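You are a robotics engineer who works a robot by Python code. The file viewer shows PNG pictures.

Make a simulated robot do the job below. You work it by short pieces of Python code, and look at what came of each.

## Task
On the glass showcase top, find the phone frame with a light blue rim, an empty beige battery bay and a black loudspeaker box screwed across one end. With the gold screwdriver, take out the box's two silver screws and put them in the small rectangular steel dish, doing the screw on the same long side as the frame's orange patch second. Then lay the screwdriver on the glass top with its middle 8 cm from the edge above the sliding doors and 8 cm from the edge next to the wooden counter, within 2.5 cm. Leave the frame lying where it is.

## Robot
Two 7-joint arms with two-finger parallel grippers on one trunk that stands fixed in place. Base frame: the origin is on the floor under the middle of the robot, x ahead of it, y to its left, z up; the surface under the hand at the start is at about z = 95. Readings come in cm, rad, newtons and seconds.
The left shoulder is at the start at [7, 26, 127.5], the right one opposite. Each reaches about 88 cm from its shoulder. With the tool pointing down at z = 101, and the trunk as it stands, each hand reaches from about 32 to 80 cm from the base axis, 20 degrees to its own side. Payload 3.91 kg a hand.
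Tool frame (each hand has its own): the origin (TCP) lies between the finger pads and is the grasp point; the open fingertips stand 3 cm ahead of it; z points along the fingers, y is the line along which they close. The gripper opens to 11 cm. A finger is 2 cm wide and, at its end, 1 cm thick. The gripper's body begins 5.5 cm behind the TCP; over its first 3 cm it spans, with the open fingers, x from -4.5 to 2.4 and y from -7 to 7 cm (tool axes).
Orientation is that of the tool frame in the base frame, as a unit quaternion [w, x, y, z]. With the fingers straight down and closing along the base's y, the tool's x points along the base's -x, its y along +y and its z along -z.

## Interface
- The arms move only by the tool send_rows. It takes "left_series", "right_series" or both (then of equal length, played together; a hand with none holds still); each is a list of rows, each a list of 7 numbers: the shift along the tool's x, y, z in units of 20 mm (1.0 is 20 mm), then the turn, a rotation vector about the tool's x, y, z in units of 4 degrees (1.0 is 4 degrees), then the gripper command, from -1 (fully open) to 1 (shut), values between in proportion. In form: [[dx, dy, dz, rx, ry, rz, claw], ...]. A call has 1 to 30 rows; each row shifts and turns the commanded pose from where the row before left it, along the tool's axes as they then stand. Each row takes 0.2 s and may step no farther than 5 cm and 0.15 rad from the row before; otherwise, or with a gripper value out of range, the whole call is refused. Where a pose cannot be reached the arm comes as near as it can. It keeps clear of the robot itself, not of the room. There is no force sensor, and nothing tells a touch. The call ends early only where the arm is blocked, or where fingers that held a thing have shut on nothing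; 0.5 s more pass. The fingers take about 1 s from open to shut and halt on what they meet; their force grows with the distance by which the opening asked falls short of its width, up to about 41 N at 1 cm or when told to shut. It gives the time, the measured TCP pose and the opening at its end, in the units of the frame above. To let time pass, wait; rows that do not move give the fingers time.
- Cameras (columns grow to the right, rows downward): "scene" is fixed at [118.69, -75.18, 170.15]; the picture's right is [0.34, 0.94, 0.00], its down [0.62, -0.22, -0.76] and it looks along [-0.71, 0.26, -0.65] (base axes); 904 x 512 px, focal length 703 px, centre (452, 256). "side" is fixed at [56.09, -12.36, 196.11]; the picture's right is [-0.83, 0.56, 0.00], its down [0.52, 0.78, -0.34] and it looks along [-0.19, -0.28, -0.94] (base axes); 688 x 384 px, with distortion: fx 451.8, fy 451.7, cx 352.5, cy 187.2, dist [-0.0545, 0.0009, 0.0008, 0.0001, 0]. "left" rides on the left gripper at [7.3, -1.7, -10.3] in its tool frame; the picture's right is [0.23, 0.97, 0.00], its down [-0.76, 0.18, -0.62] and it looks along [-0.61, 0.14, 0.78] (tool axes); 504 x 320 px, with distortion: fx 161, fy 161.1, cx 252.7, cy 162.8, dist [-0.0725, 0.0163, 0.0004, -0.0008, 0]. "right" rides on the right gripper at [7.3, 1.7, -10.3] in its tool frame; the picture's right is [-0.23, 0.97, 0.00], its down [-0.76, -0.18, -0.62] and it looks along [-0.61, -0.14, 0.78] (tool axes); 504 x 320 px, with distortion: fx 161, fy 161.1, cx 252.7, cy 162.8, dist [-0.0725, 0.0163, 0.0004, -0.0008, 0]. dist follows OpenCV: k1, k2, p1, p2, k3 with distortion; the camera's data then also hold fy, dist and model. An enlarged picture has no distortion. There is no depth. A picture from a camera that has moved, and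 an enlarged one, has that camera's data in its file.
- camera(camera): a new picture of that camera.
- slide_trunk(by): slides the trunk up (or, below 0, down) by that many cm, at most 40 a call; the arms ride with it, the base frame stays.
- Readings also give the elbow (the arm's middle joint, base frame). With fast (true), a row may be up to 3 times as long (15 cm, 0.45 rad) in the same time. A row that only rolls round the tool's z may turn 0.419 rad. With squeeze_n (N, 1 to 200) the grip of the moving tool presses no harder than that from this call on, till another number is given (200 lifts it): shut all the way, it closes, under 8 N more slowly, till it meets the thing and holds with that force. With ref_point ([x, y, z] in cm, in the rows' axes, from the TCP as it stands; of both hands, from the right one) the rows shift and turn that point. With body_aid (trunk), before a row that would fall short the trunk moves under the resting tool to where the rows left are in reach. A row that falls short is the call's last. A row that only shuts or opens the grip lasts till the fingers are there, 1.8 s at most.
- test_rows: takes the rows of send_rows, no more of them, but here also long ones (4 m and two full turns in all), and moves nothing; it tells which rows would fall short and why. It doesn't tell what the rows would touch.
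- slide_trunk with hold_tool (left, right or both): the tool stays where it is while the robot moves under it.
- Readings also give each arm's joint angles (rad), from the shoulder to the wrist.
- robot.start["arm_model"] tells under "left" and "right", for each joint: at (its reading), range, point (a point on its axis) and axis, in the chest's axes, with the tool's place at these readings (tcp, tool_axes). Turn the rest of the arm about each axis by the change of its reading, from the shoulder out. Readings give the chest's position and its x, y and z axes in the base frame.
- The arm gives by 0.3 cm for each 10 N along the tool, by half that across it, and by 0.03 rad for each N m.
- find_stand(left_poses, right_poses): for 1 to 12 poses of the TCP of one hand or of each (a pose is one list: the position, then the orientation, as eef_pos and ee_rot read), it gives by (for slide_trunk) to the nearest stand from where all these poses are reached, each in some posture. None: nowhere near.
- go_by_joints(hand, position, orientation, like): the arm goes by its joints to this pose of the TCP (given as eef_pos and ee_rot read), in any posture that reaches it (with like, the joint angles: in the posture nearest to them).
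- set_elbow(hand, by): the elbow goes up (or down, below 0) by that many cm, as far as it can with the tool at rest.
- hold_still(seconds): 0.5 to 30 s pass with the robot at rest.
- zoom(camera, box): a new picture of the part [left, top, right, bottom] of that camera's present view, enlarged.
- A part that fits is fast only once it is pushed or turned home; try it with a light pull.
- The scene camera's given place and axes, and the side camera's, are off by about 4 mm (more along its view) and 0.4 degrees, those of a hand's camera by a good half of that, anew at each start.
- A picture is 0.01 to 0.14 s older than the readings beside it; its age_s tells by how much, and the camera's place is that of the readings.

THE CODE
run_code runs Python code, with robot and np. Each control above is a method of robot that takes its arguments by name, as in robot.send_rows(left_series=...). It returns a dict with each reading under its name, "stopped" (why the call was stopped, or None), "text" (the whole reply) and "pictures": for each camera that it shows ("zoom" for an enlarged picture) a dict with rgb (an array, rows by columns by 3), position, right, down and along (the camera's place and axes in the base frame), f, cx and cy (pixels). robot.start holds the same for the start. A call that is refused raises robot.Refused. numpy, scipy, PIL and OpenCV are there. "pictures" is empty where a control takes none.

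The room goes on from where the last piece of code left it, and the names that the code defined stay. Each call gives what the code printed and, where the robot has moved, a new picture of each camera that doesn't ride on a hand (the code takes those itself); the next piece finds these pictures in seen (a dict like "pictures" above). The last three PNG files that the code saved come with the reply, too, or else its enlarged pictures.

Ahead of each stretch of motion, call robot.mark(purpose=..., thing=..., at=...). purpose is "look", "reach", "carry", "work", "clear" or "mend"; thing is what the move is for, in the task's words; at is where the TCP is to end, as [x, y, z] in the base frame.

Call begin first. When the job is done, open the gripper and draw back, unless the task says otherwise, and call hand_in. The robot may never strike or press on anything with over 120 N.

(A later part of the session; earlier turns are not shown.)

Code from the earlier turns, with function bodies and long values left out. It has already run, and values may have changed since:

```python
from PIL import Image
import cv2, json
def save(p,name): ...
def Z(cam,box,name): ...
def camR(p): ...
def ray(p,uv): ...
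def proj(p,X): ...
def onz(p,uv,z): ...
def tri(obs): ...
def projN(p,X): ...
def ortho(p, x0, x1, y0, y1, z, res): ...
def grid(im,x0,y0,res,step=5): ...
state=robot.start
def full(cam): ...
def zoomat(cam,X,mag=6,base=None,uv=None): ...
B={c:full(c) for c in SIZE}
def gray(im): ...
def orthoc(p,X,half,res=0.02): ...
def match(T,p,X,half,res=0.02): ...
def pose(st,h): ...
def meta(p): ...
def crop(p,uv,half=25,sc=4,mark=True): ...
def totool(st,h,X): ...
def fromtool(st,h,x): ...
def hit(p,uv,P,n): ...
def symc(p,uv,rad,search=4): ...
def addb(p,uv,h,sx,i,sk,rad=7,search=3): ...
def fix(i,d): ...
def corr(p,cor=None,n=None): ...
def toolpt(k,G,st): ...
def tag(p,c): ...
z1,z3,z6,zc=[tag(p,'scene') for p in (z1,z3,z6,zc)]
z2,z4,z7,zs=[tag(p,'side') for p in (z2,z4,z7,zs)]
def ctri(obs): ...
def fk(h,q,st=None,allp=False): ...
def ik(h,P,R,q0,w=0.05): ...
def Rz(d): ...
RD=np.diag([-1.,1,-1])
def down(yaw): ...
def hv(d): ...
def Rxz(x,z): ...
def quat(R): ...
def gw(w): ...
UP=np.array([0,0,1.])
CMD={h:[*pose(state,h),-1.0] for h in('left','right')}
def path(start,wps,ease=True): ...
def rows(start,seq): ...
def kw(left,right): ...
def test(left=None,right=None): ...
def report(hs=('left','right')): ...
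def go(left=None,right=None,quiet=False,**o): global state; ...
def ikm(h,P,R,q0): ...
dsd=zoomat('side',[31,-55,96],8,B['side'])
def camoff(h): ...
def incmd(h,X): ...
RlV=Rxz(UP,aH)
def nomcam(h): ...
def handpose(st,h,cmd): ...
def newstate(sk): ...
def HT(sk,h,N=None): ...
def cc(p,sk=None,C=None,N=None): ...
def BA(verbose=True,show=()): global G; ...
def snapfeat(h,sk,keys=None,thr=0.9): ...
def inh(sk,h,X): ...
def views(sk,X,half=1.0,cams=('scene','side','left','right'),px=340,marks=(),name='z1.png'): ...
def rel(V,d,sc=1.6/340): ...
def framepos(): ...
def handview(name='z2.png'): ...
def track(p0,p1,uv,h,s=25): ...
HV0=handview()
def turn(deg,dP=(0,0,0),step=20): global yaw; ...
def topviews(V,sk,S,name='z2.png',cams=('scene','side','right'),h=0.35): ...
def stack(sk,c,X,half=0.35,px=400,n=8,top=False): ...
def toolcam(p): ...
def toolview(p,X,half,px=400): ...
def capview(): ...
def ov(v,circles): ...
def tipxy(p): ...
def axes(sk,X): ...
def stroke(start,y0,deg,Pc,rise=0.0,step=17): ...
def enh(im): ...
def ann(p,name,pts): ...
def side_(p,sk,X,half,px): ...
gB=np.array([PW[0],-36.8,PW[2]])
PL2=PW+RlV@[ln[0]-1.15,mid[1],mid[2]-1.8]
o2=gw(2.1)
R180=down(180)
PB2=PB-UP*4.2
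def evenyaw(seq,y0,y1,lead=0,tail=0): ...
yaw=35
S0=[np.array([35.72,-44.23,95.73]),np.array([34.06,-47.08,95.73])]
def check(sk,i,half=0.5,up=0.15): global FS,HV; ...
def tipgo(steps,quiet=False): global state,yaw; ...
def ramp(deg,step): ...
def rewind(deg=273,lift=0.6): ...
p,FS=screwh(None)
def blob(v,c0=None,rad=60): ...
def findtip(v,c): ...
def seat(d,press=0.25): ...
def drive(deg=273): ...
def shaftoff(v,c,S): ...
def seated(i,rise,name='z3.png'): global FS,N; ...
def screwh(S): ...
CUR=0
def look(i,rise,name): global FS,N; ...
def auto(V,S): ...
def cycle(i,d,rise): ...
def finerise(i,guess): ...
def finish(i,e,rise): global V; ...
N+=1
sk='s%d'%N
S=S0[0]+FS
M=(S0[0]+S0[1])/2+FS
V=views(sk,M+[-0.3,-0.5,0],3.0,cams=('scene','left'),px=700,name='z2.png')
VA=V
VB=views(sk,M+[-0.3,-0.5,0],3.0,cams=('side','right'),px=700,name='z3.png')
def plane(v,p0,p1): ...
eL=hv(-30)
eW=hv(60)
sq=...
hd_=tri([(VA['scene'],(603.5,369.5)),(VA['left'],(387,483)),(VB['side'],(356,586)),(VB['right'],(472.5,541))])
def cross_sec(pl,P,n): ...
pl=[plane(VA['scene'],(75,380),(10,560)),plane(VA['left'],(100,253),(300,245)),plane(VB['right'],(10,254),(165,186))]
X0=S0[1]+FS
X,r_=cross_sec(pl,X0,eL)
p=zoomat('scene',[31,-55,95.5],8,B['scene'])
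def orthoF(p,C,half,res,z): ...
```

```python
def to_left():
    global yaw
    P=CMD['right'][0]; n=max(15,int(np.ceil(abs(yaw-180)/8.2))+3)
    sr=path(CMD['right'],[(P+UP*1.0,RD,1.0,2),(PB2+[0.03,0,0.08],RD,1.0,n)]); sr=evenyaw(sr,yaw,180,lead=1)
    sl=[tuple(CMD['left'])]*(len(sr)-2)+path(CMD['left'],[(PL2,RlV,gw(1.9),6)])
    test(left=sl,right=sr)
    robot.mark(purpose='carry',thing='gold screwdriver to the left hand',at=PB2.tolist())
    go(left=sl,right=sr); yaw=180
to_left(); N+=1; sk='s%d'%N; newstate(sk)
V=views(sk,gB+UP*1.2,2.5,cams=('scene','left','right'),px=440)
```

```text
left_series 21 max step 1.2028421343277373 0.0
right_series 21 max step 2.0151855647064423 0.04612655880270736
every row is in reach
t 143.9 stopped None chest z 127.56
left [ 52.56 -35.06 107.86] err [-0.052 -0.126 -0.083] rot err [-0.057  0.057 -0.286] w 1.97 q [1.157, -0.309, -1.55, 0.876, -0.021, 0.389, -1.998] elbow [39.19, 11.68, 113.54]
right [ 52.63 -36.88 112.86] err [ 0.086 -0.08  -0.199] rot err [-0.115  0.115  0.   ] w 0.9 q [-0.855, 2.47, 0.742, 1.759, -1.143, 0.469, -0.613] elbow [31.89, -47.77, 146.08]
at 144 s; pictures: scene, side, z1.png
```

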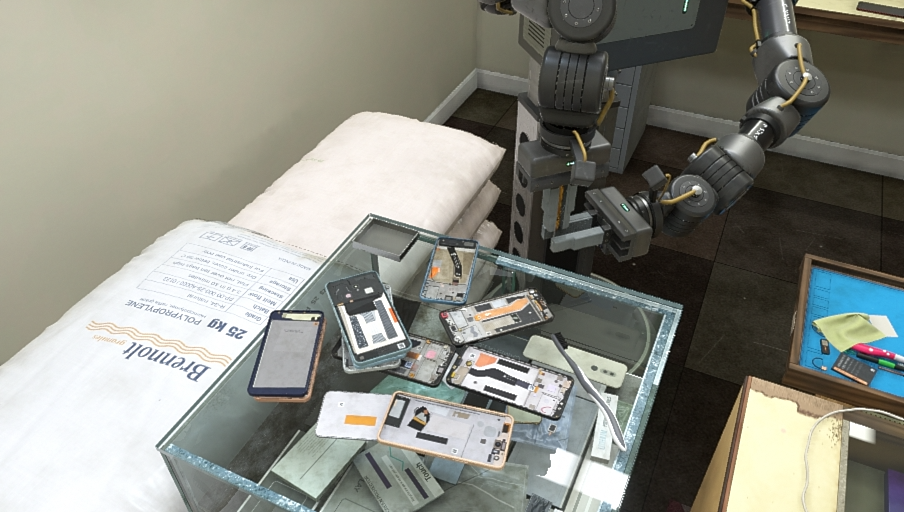

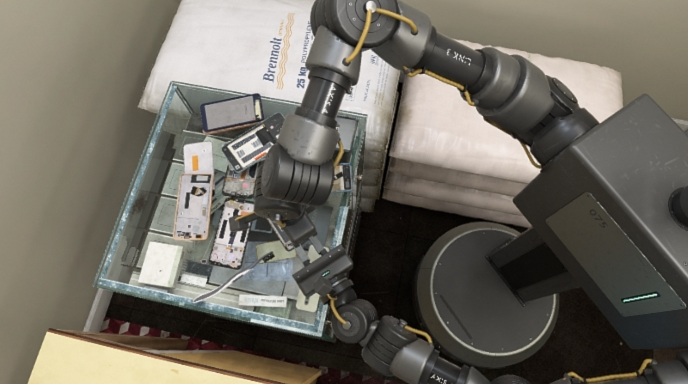

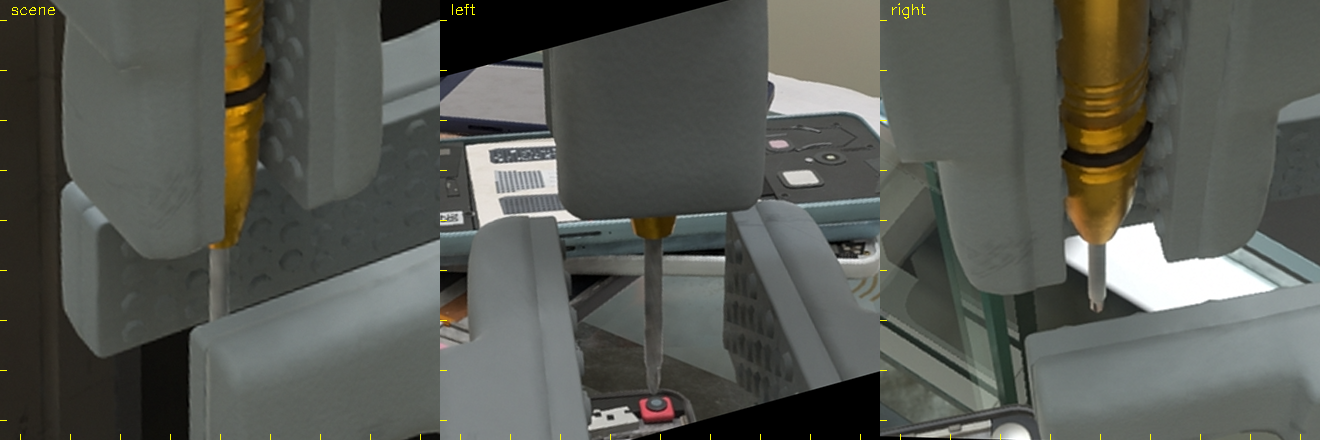

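```python
Xn=tri([(V['scene'],(221,240)),(V['left'],(214,232))]); ln=inh(sk,'left',Xn[0]); print(Xn,ln,inh(sk,'right',Xn[0]))
def give(ln):
    P=CMD['left'][0]+RlV@[min(0,ln[0]-1.15),ln[1]*0.7,0]
    go(left=[(P,RlV,gw(1.5)),(P,RlV,1.0)])
    if 0.04<state['left_grip_width']<0.3:
        robot.mark(purpose='clear',thing='gold screwdriver',at=CMD['right'][0].tolist())
        go(right=[(CMD['right'][0],R180,o2)]*2); print('left holds',state['left_grip_width'])
if abs(ln[1])<0.3 and 0.9<ln[0]<1.5: give(ln)
N+=1; sk='s%d'%N; newstate(sk)
V=views(sk,gB+UP*2.6,2.8,cams=('scene','left','right'),px=440)
```

```text
(array([ 52.593, -36.848, 109.088]), [0.024, 0.024]) [ 1.186 -0.01   1.852] [0.009 0.006 3.871]
t 144.9 stopped None chest z 127.57
left [ 52.57 -35.1  107.85] err [-0.049 -0.166 -0.093] rot err [-0.115  0.115 -0.229] w 0.07 q [1.157, -0.311, -1.55, 0.873, -0.023, 0.391, -1.998] elbow [39.17, 11.59, 113.65]
t 145.7 stopped None chest z 127.57
right [ 52.58 -36.88 112.83] err [ 0.036 -0.08  -0.229] rot err [-0.115  0.115  0.   ] w 2.14 q [-0.855, 2.468, 0.742, 1.763, -1.143, 0.468, -0.613] elbow [31.76, -47.87, 146.09]
left holds 0.07
at 146 s; pictures: scene, side, z1.png
```

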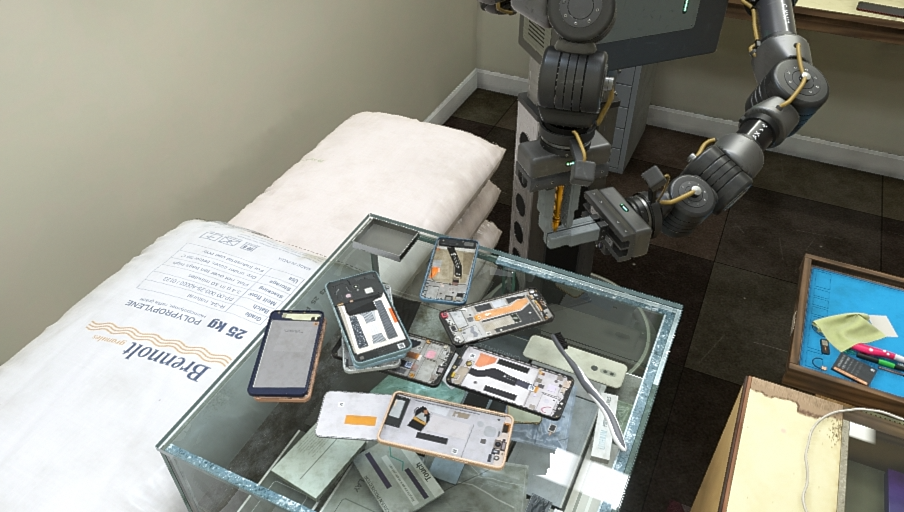

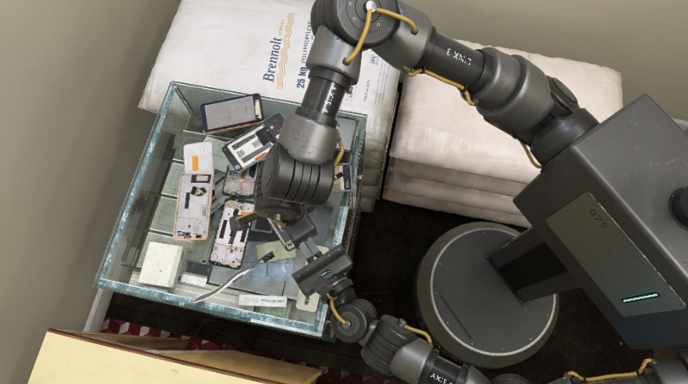

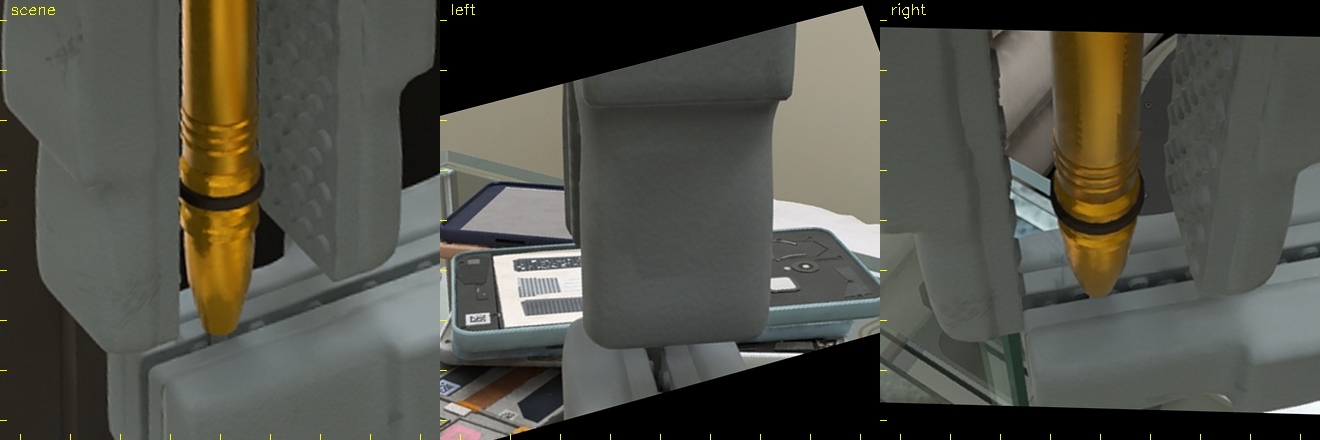

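```python
PG=CMD['right'][0].copy(); VG=V; HVG=handview()
def clearance(seq):
    pts=np.array([[52.59,-36.85,z] for z in np.arange(109,118.3,0.5)]); m=[]
    for P,R,g in seq:
        q=(pts-P)@R; cam=np.linalg.norm(q-[7.8,1.8,-11],axis=1).min()-2.5-0.6
        body=np.linalg.norm(np.maximum(np.maximum([-4.5,-7,-11]-q,q-[2.4,7,-5.5]),0),axis=1).min(); m.append((cam,body))
    return np.array(m).round(1).T
def to_screw(S):
    global yaw
    P=CMD['right'][0]; H=np.array([S[0]-0.03,S[1]-0.02,95.67+3+0.9])+eL*0.15
    sr=path(CMD['right'],[(P+[-0.5,0,0.9],RD,o2,2),(P+[-3.5,0,1.3],RD,o2,3),(H+[5.5,2.2,11.5],RD,gw(1.4),5),(H+[0.4,0.1,2.5],RD,gw(1.4),5),(H,RD,gw(1.4),4)])
    sr=evenyaw(sr,180,150,lead=5,tail=2); print(clearance(sr)); test(right=sr)
    robot.mark(purpose='reach',thing=('first','second')[CUR]+' silver screw',at=(H-UP*0.85).tolist())
    return sr
SS=S0[0]+FS+[-0.02,-0.01,0]
sr=to_screw(SS)
if clearance(sr)[0].min()>1.0:
    go(right=sr); yaw=150; N+=1; sk='s%d'%N; newstate(sk); tR,RR=HT(sk,'right'); w=state['right_grip_width']
    V=views(sk,SS+UP*0.5,1.6,marks=[tR+RR@[x,y*w/2,3] for x in(-1,1) for y in(-1,1)],px=450,cams=('scene','side','right'))
    a=zoomat('left',SS+UP*2,3,B['left']); save(a,'z2.png')
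```

```text
[[ 7.   7.1  6.8  6.2  5.6  5.   4.6  5.   6.1  7.2  8.3  9.5 11.  12.2 13.1 13.5 13.7 13.8 13.8]
 [ 1.   1.5  1.7  1.8  2.2  3.   4.3  5.6  6.8  7.7  8.6  9.5 10.5 11.1 11.4 11.4 11.5 11.6 11.6]]
right_series 19 max step 2.547562248998302 0.05235987755983019
every row is in reach
t 150.0 stopped None chest z 127.64
right [ 35.69 -44.18  99.64] err [-0.013  0.026  0.07 ] rot err [ 0.059  0.221 -0.269] w 1.52 q [-0.833, 2.023, 0.473, 2.264, -1.07, -0.014, -0.072] elbow [21.97, -59.42, 137.44]
at 150 s; pictures: scene, side, z1.png, z2.png
```

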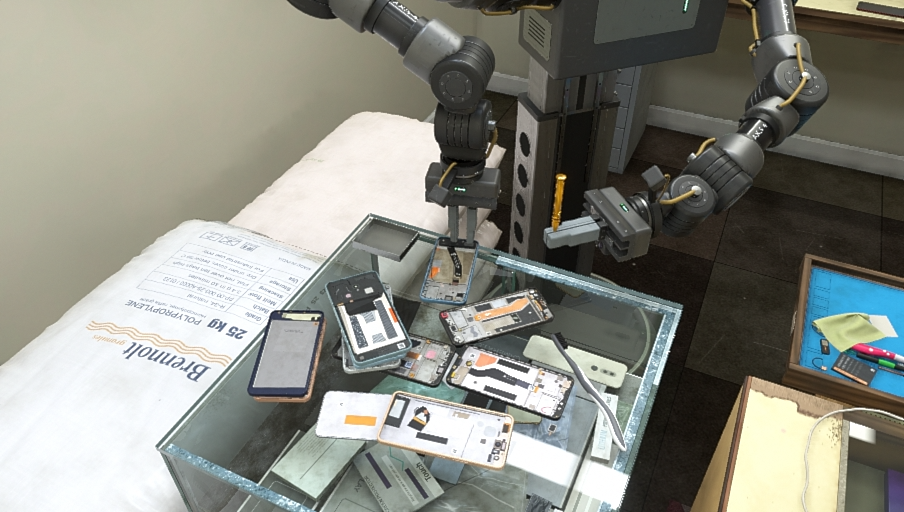

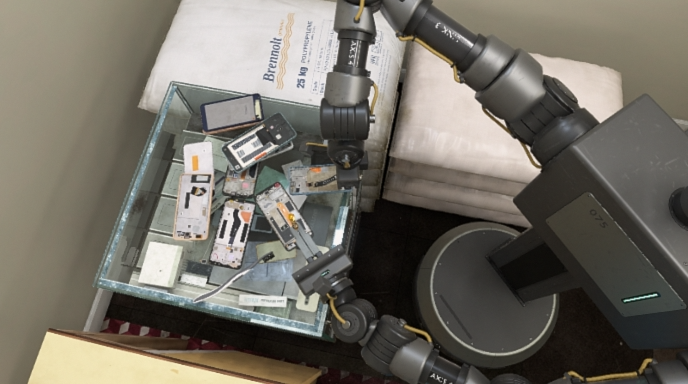

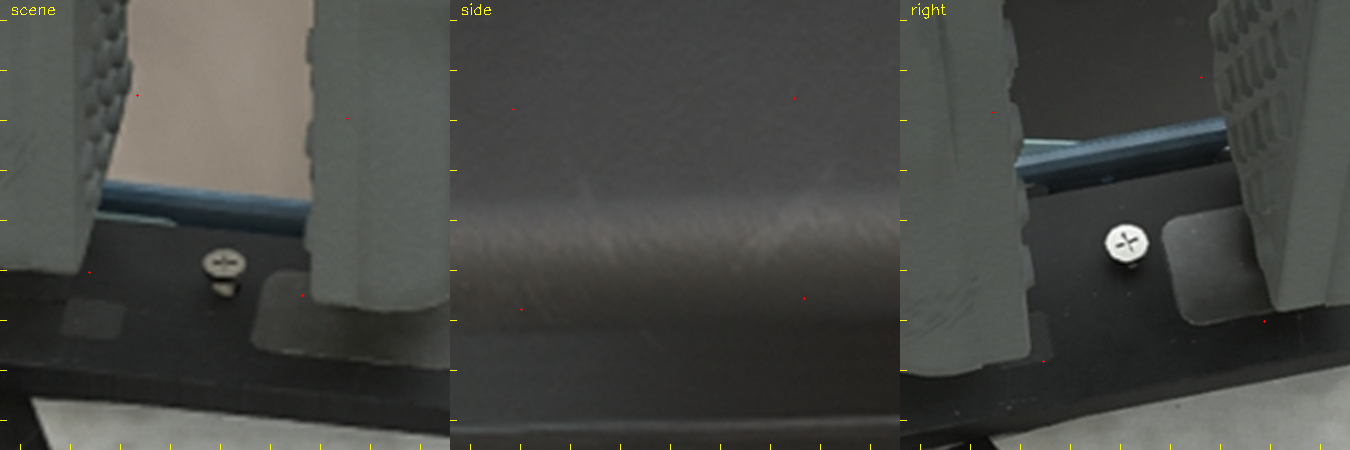

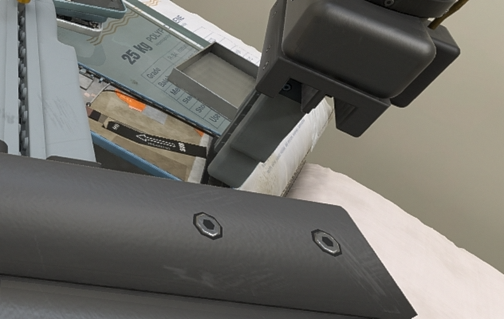

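```python
Hh=tri([(V['scene'],(223.5,262.5)),(V['right'],(226.5,243))]); A_=tri([(V['scene'],(79,273)),(V['right'],(130,357))]); B_=tri([(V['scene'],(313,303)),(V['right'],(380,310))])
print(Hh,A_,B_)
for X in (Hh,A_,B_): print(inh(sk,'right',X[0]))
m=(A_[0]+B_[0])/2-Hh[0]; print('mid corner - head: eW',m@eW,'eL',m@eL,'z',m[2])
```

```text
(array([ 35.569, -44.088,  95.861]), [0.022, 0.022]) (array([ 36.067, -45.378,  96.522]), [0.006, 0.006]) (array([ 36.919, -43.902,  96.503]), [0.041, 0.041])
[-0.159 -0.028  3.744]
[0.918 0.839 3.083]
[ 0.916 -0.865  3.101]
mid corner - head: eW -0.016232733016816017 eL 1.0765284214782012 z 0.6513855574284264
at 150 s; pictures: none, as the robot has not moved
```

```python
R150=down(150); P=CMD['right'][0]-UP*0.92
go(right=path(CMD['right'],[(P,R150,gw(1.4),4)])); N+=1; sk='s%d'%N; newstate(sk); framepos(); V0=V
V=views(sk,SS+UP*0.0,1.6,px=450,cams=('scene','left','right'))
```

```text
t 151.1 stopped None chest z 127.61
right [ 35.77 -44.17  98.78] err [0.067 0.036 0.13 ] rot err [ 0.03   0.111 -0.269] w 1.52 q [-0.86, 2.028, 0.473, 2.253, -1.049, -0.033, -0.077] elbow [22.56, -59.25, 137.31]
frame [('sub', [-0.091, 0.159], 0.99), ('dot1', [-0.069, 0.191], 0.99)]
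at 151 s; pictures: scene, side, z1.png
```

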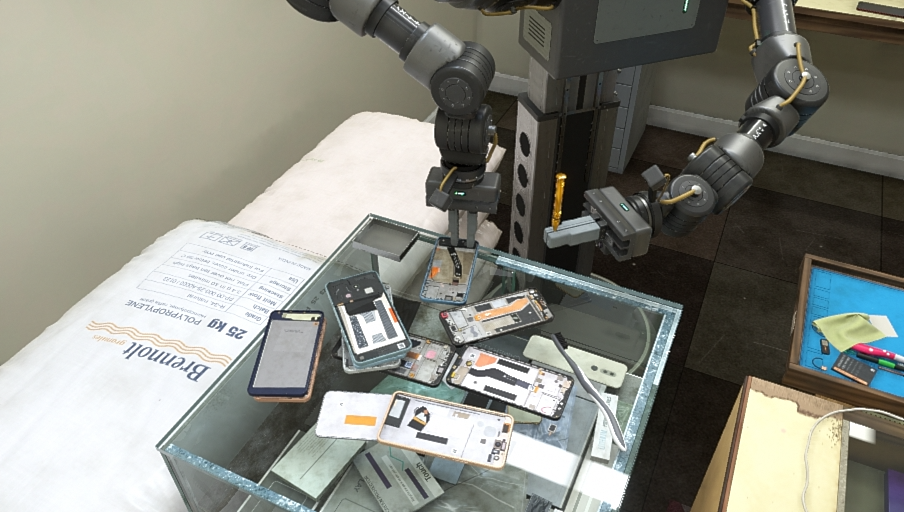

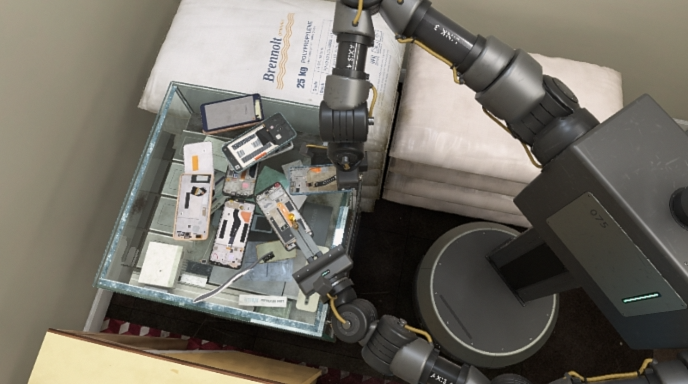

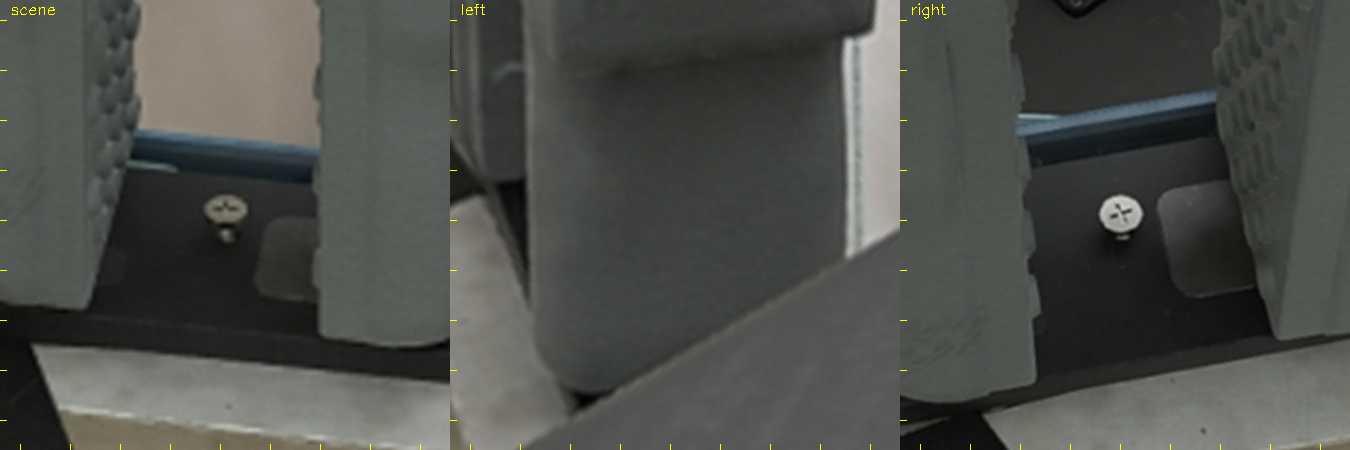

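```python
Hh=tri([(V['scene'],(226,208.5)),(V['right'],(221,214))]); A_=tri([(V['scene'],(89,308)),(V['right'],(135,385))]); B_=tri([(V['scene'],(322,337)),(V['right'],(379,339))])
print(Hh,A_,B_)
m=(A_[0]+B_[0])/2-Hh[0]; print('mid corner - head: eW',m@eW,'eL',m@eL,'z',m[2])
```

```text
(array([ 35.564, -44.101,  95.842]), [0.013, 0.013]) (array([ 36.164, -45.379,  95.765]), [0.032, 0.032]) (array([ 36.981, -43.899,  95.715]), [0.004, 0.004])
mid corner - head: eW 0.03823788224843474 eL 1.1422304490566768 z -0.1022303450590698
at 151 s; pictures: none, as the robot has not moved
```

```python
P=CMD['right'][0]-UP*0.11-eW*0.02
go(right=[(P,R150,gw(1.4))]); N+=1; sk='s%d'%N; newstate(sk); V1=V
V=views(sk,SS+UP*0.0,1.6,px=450,cams=('scene','left','right'))
print(track(V1['scene'],V['scene'],(330,325),(25,25)),track(V1['scene'],V['scene'],(226,215),(25,25)))
print(track(V1['right'],V['right'],(125,375),(25,25)),track(V1['right'],V['right'],(221,214),(25,25)))
```

```text
t 151.5 stopped None chest z 127.6
right [ 35.75 -44.16  98.78] err [0.057 0.063 0.24 ] rot err [ 0.14   0.081 -0.269] w 1.52 q [-0.86, 2.028, 0.471, 2.255, -1.049, -0.033, -0.077] elbow [22.54, -59.38, 137.13]
(array([ 1.761, -1.226]), 1.0) (array([ 1.217, -1.399]), 0.96)
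(array([-0.881,  2.345]), 1.0) (array([-1.589,  2.585]), 0.99)
at 152 s; pictures: scene, side, z1.png
```

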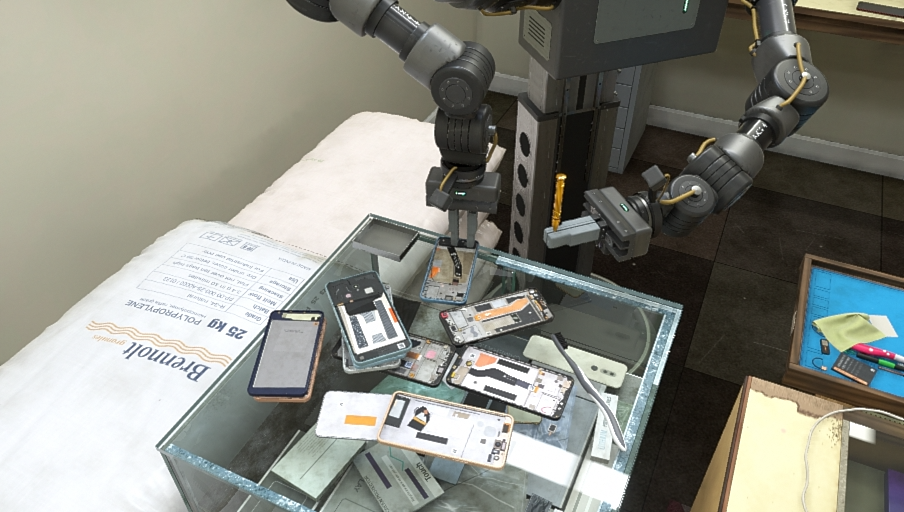

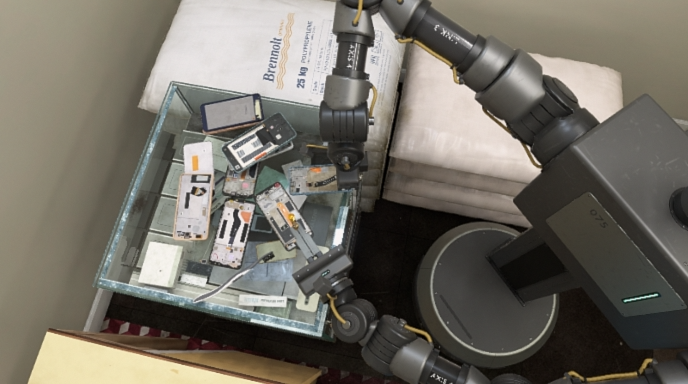

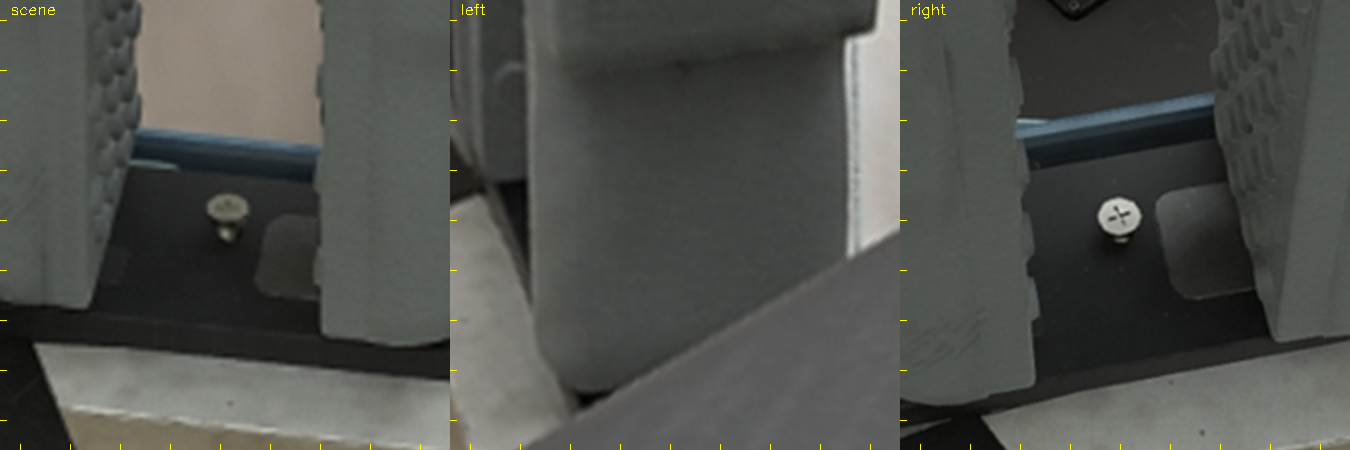

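```python
P=CMD['right'][0]+UP*0.13
go(right=[(P,R150,gw(1.4)),(P,R150,1.0)],squeeze_n=15); N+=1; sk='s%d'%N; newstate(sk); framepos()
V=views(sk,SS+UP*0.0,1.6,px=450,cams=('scene','left','right'))
```

```text
t 152.6 stopped None chest z 127.63
right [ 35.73 -44.18  98.79] err [0.037 0.043 0.12 ] rot err [-0.03  -0.111 -0.269] w 0.15 q [-0.871, 2.014, 0.496, 2.257, -1.066, -0.038, -0.08] elbow [21.87, -59.37, 136.75]
frame [('sub', [-0.291, -0.026], 0.97), ('dot1', [-0.509, -0.587], 0.99)]
at 153 s; pictures: scene, side, z1.png
```

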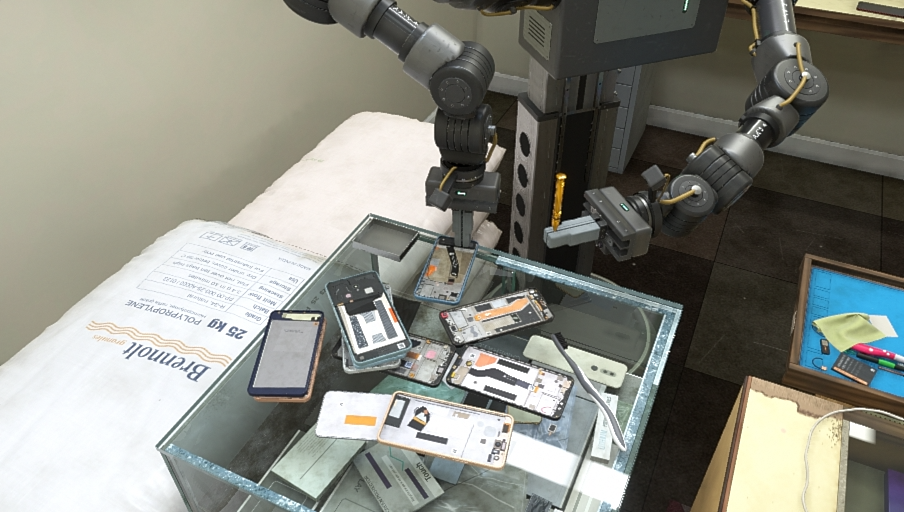

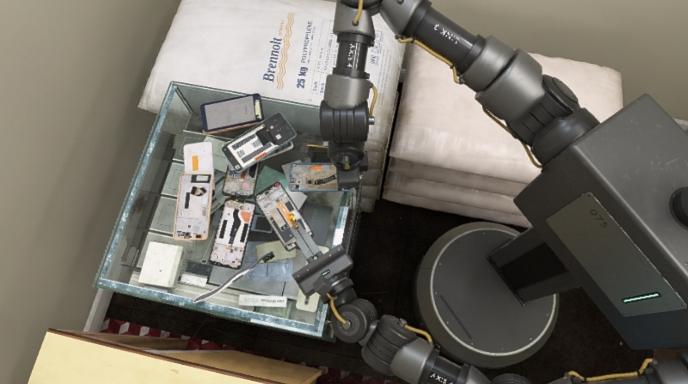

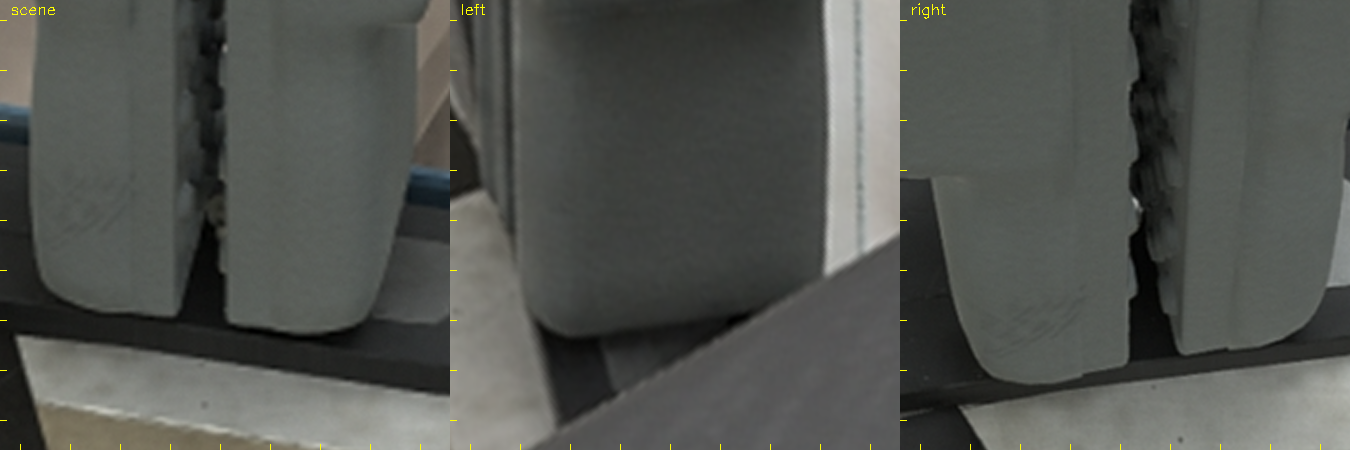

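```python
DISH=np.array([30.3,-55.85,95.2])
robot.mark(purpose='carry',thing='first silver screw to the steel dish',at=(DISH+UP*3.4).tolist())
P=CMD['right'][0]
go(right=[(P+UP*z,R150,1.0) for z in (0.08,0.2,0.35,0.55,0.8,1.0)]); N+=1; sk='s%d'%N; newstate(sk); framepos()
V=views(sk,SS+UP*0.3,1.6,px=450,cams=('scene','left','right'))
```

```text
t 154.3 stopped None chest z 127.59
right [ 35.83 -44.14  99.58] err [ 0.137  0.083 -0.09 ] rot err [-0.03  -0.111 -0.269] w 0.18 q [-0.84, 2.012, 0.494, 2.267, -1.082, -0.021, -0.073] elbow [21.67, -59.76, 137.43]
frame [('sub', [-0.317, -0.042], 0.97), ('dot1', [-0.525, -0.584], 1.0)]
at 154 s; pictures: scene, side, z1.png
```

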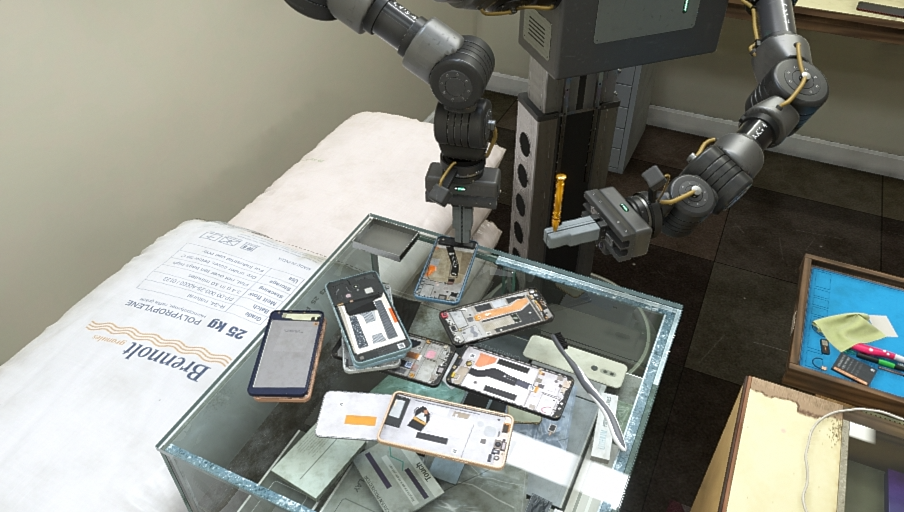

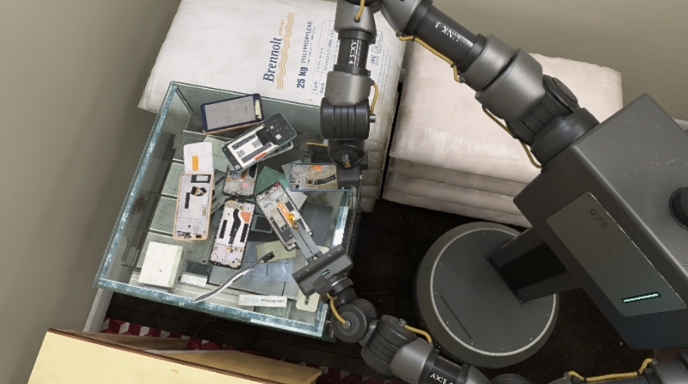

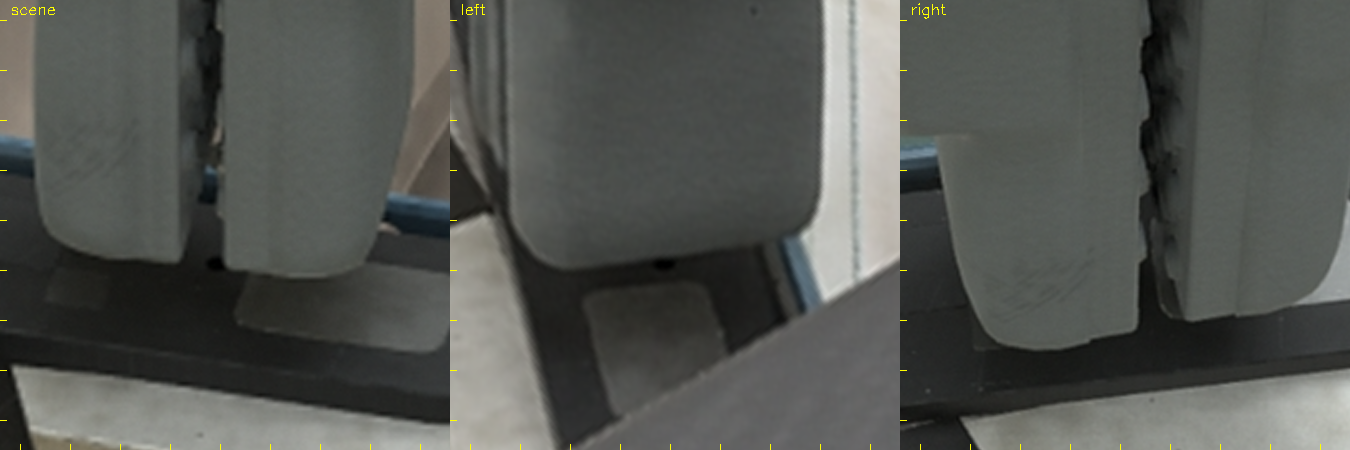

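```python
def to_dish(off):
    P=CMD['right'][0]; D=np.array([DISH[0],DISH[1],98.68])+off; R=CMD['right'][1]
    v=(D-P)*[1,1,0]
    s=path(CMD['right'],[(np.array([*(P+v*0.15)[:2],100.8]),R,1.0,3),(np.array([*(P+v*0.92)[:2],100.7]),R,1.0,6),(D,R,1.0,5)])
    test(right=s); go(right=s)
to_dish(np.array([0.3,0.3,0])); N+=1; sk='s%d'%N; newstate(sk)
V=views(sk,DISH+[0.3,0.3,0.5],3,px=450,cams=('scene','left','right'))
```

```text
right_series 14 max step 2.078382050917306 0.0
every row is in reach
t 157.4 stopped None chest z 127.73
right [ 30.7  -55.54  98.62] err [ 0.1   0.01 -0.06] rot err [-0.14  -0.081 -0.269] w 0.16 q [-0.024, 1.747, -0.283, 2.105, -1.218, -0.003, -0.532] elbow [9.95, -63.52, 133.5]
at 157 s; pictures: scene, side, z1.png
```

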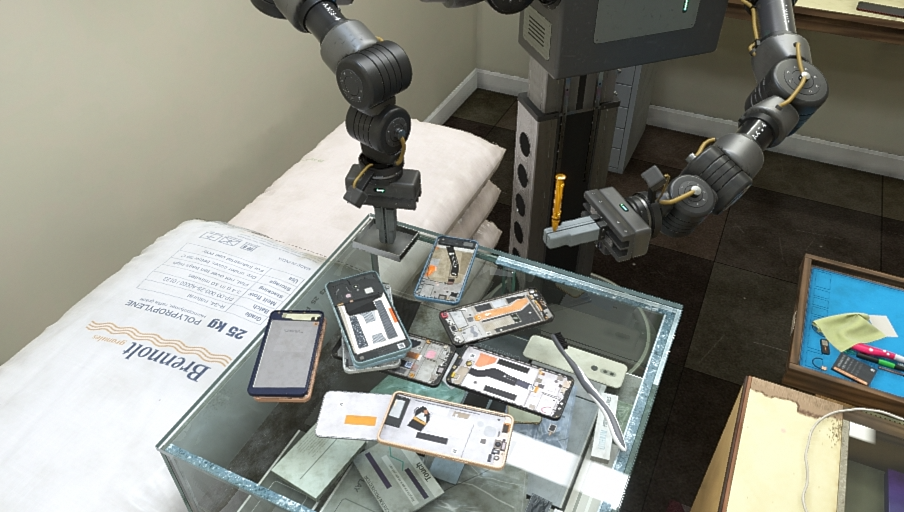

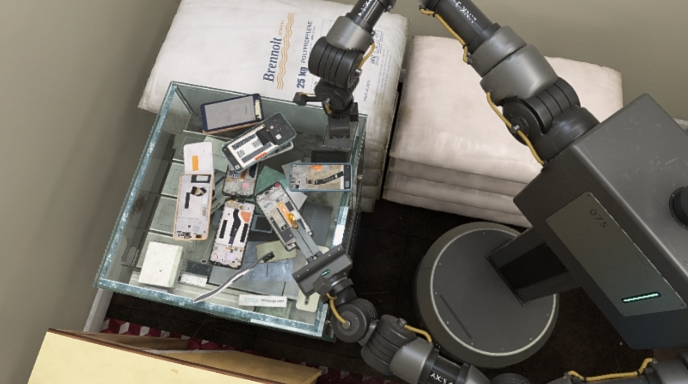

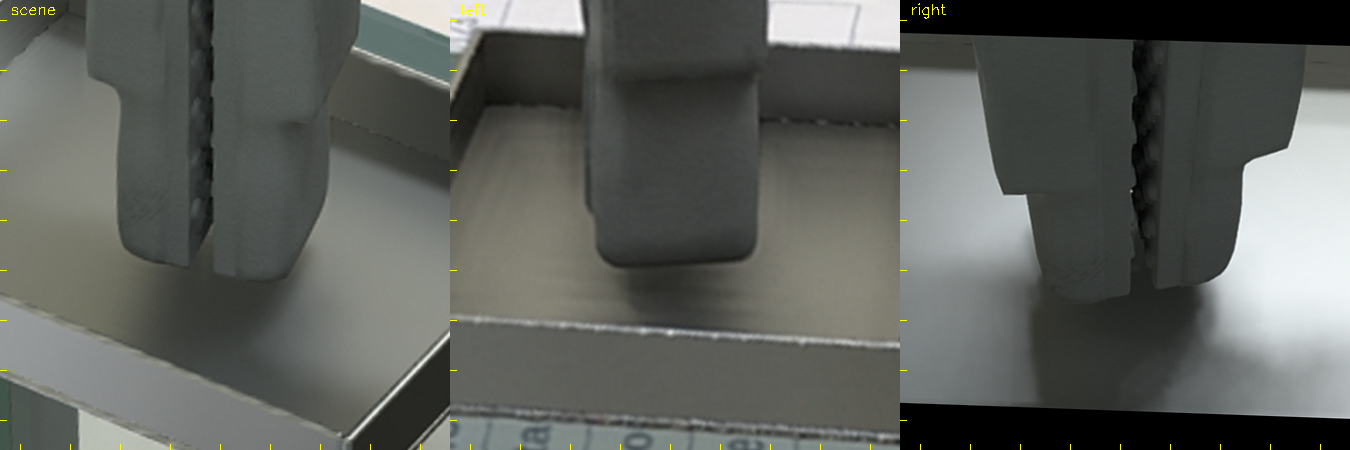

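```python
robot.mark(purpose='clear',thing='first silver screw',at=(CMD['right'][0]+UP*3).tolist())
P=CMD['right'][0]
go(right=[(P,R150,gw(1.4))]*2); N+=1; sk='s%d'%N; newstate(sk)
V=views(sk,DISH+[0.3,0.3,0.5],3,px=450,cams=('scene','left','right'))
```

```text
t 158.4 stopped None chest z 127.73
right [ 30.63 -55.5   98.68] err [0.03 0.05 0.  ] rot err [-0.14  -0.081 -0.269] w 1.37 q [-0.021, 1.751, -0.291, 2.107, -1.213, -0.003, -0.532] elbow [10.04, -63.56, 133.56]
at 158 s; pictures: scene, side, z1.png
```

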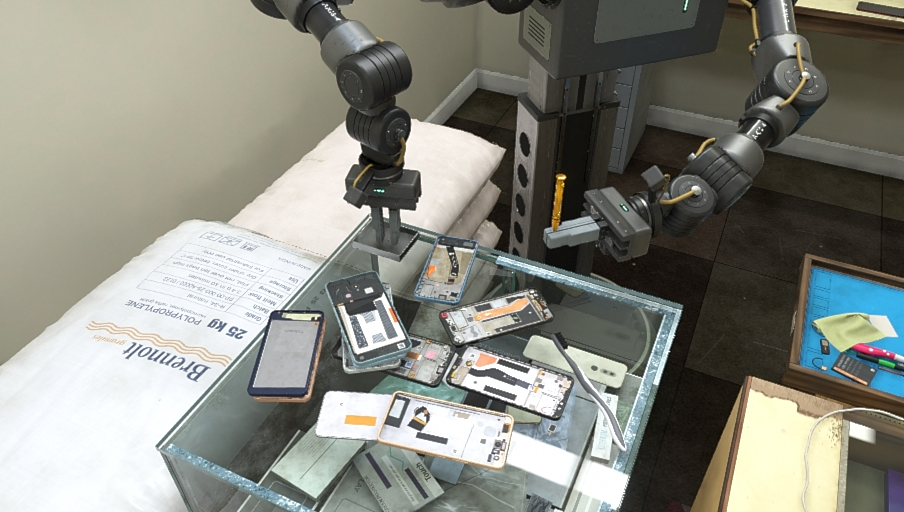

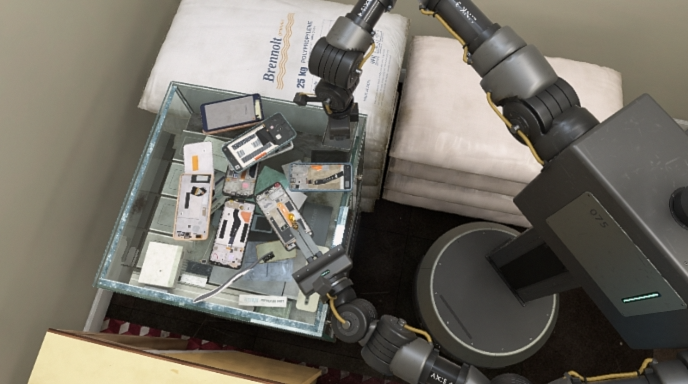

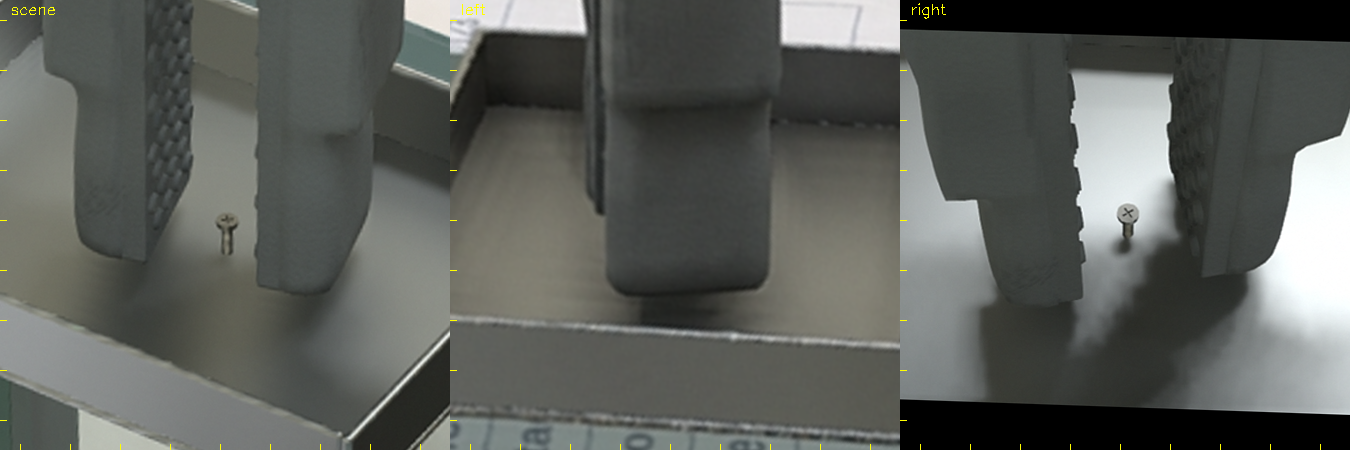

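```python
W=views(sk,gB+UP*2.6,2.8,cams=('scene','left'),px=440,name='z2.png'); mv=track(VG['scene'],W['scene'],(222,190),(30,30)); print('moved',mv)
W2=views(sk,gB+UP*6,5.5,cams=('scene',),px=500,name='z3.png'); pL=zoomat('left',gB+UP*6,2.2,B['left']); pS=zoomat('scene',gB+UP*6,6,B['scene'])
Image.fromarray(np.hstack([side_(p,sk,np.array([52.59,-36.85,113.6]),5.5,600) for p in (pS,pL)])).save('z3.png')
P=CMD['right'][0]; o=gw(2.8)
sr=path(CMD['right'],[(P+UP*2.2,RD,gw(1.4),3),(np.array([40,-43.5,111.5]),RD,o,8),(PG+[-3.5,0,1.3],RD,o,6),(PG+[-0.5,0,0.9],RD,o,3),(PG,RD,o,3)])
sr=evenyaw(sr,150,180,lead=3,tail=7); print(clearance(sr)); test(right=sr)
if np.abs(mv[0]).max()<12 and clearance(sr)[0].min()>1:
    robot.mark(purpose='reach',thing='gold screwdriver',at=PG.tolist())
    go(right=sr,squeeze_n=200); yaw=180; N+=1; sk='s%d'%N; newstate(sk)
    V=views(sk,gB+UP*2.6,2.8,cams=('scene','left','right'),px=440)
    print('left view: finger',track(VG['left'],V['left'],(236,320),(110,30)),'own pads',track(VG['left'],V['left'],(220,365),(30,12)))
    print('scene: finger',track(VG['scene'],V['scene'],(340,260),(40,30)),'ring',track(VG['scene'],V['scene'],(222,190),(30,30)))
```

```text
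moved (array([-1.46 , -0.604]), 0.72)
[[26.  26.  26.  25.4 23.9 21.6 19.  16.1 13.4 11.   9.   7.3  5.7  4.8  4.6  5.   5.6  6.2  6.8  7.1  7.1  7.   6.9]
 [21.5 21.5 21.5 21.  19.8 18.1 16.1 14.  11.9 10.2  8.9  7.9  6.8  5.5  4.2  3.   2.2  1.8  1.6  1.5  1.1  0.8  0.6]]
right_series 23 max step 2.9427110063616455 0.04759988869075515
every row is in reach
t 163.4 stopped None chest z 127.39
right [ 52.6  -36.88 113.  ] err [ 0.056 -0.08  -0.059] rot err [-0.115  0.229  0.   ] w 2.78 q [-0.829, 2.487, 0.691, 1.765, -1.1, 0.487, -0.602] elbow [31.74, -47.07, 146.91]
left view: finger (array([ 1.415, -0.715]), 0.99) own pads (array([ 1.042, -0.439]), 0.99)
scene: finger (array([25, -9]), 0.75) ring (array([ 0.494, -0.232]), 0.96)
at 163 s; pictures: scene, side, z2.png, z3.png, z1.png
```

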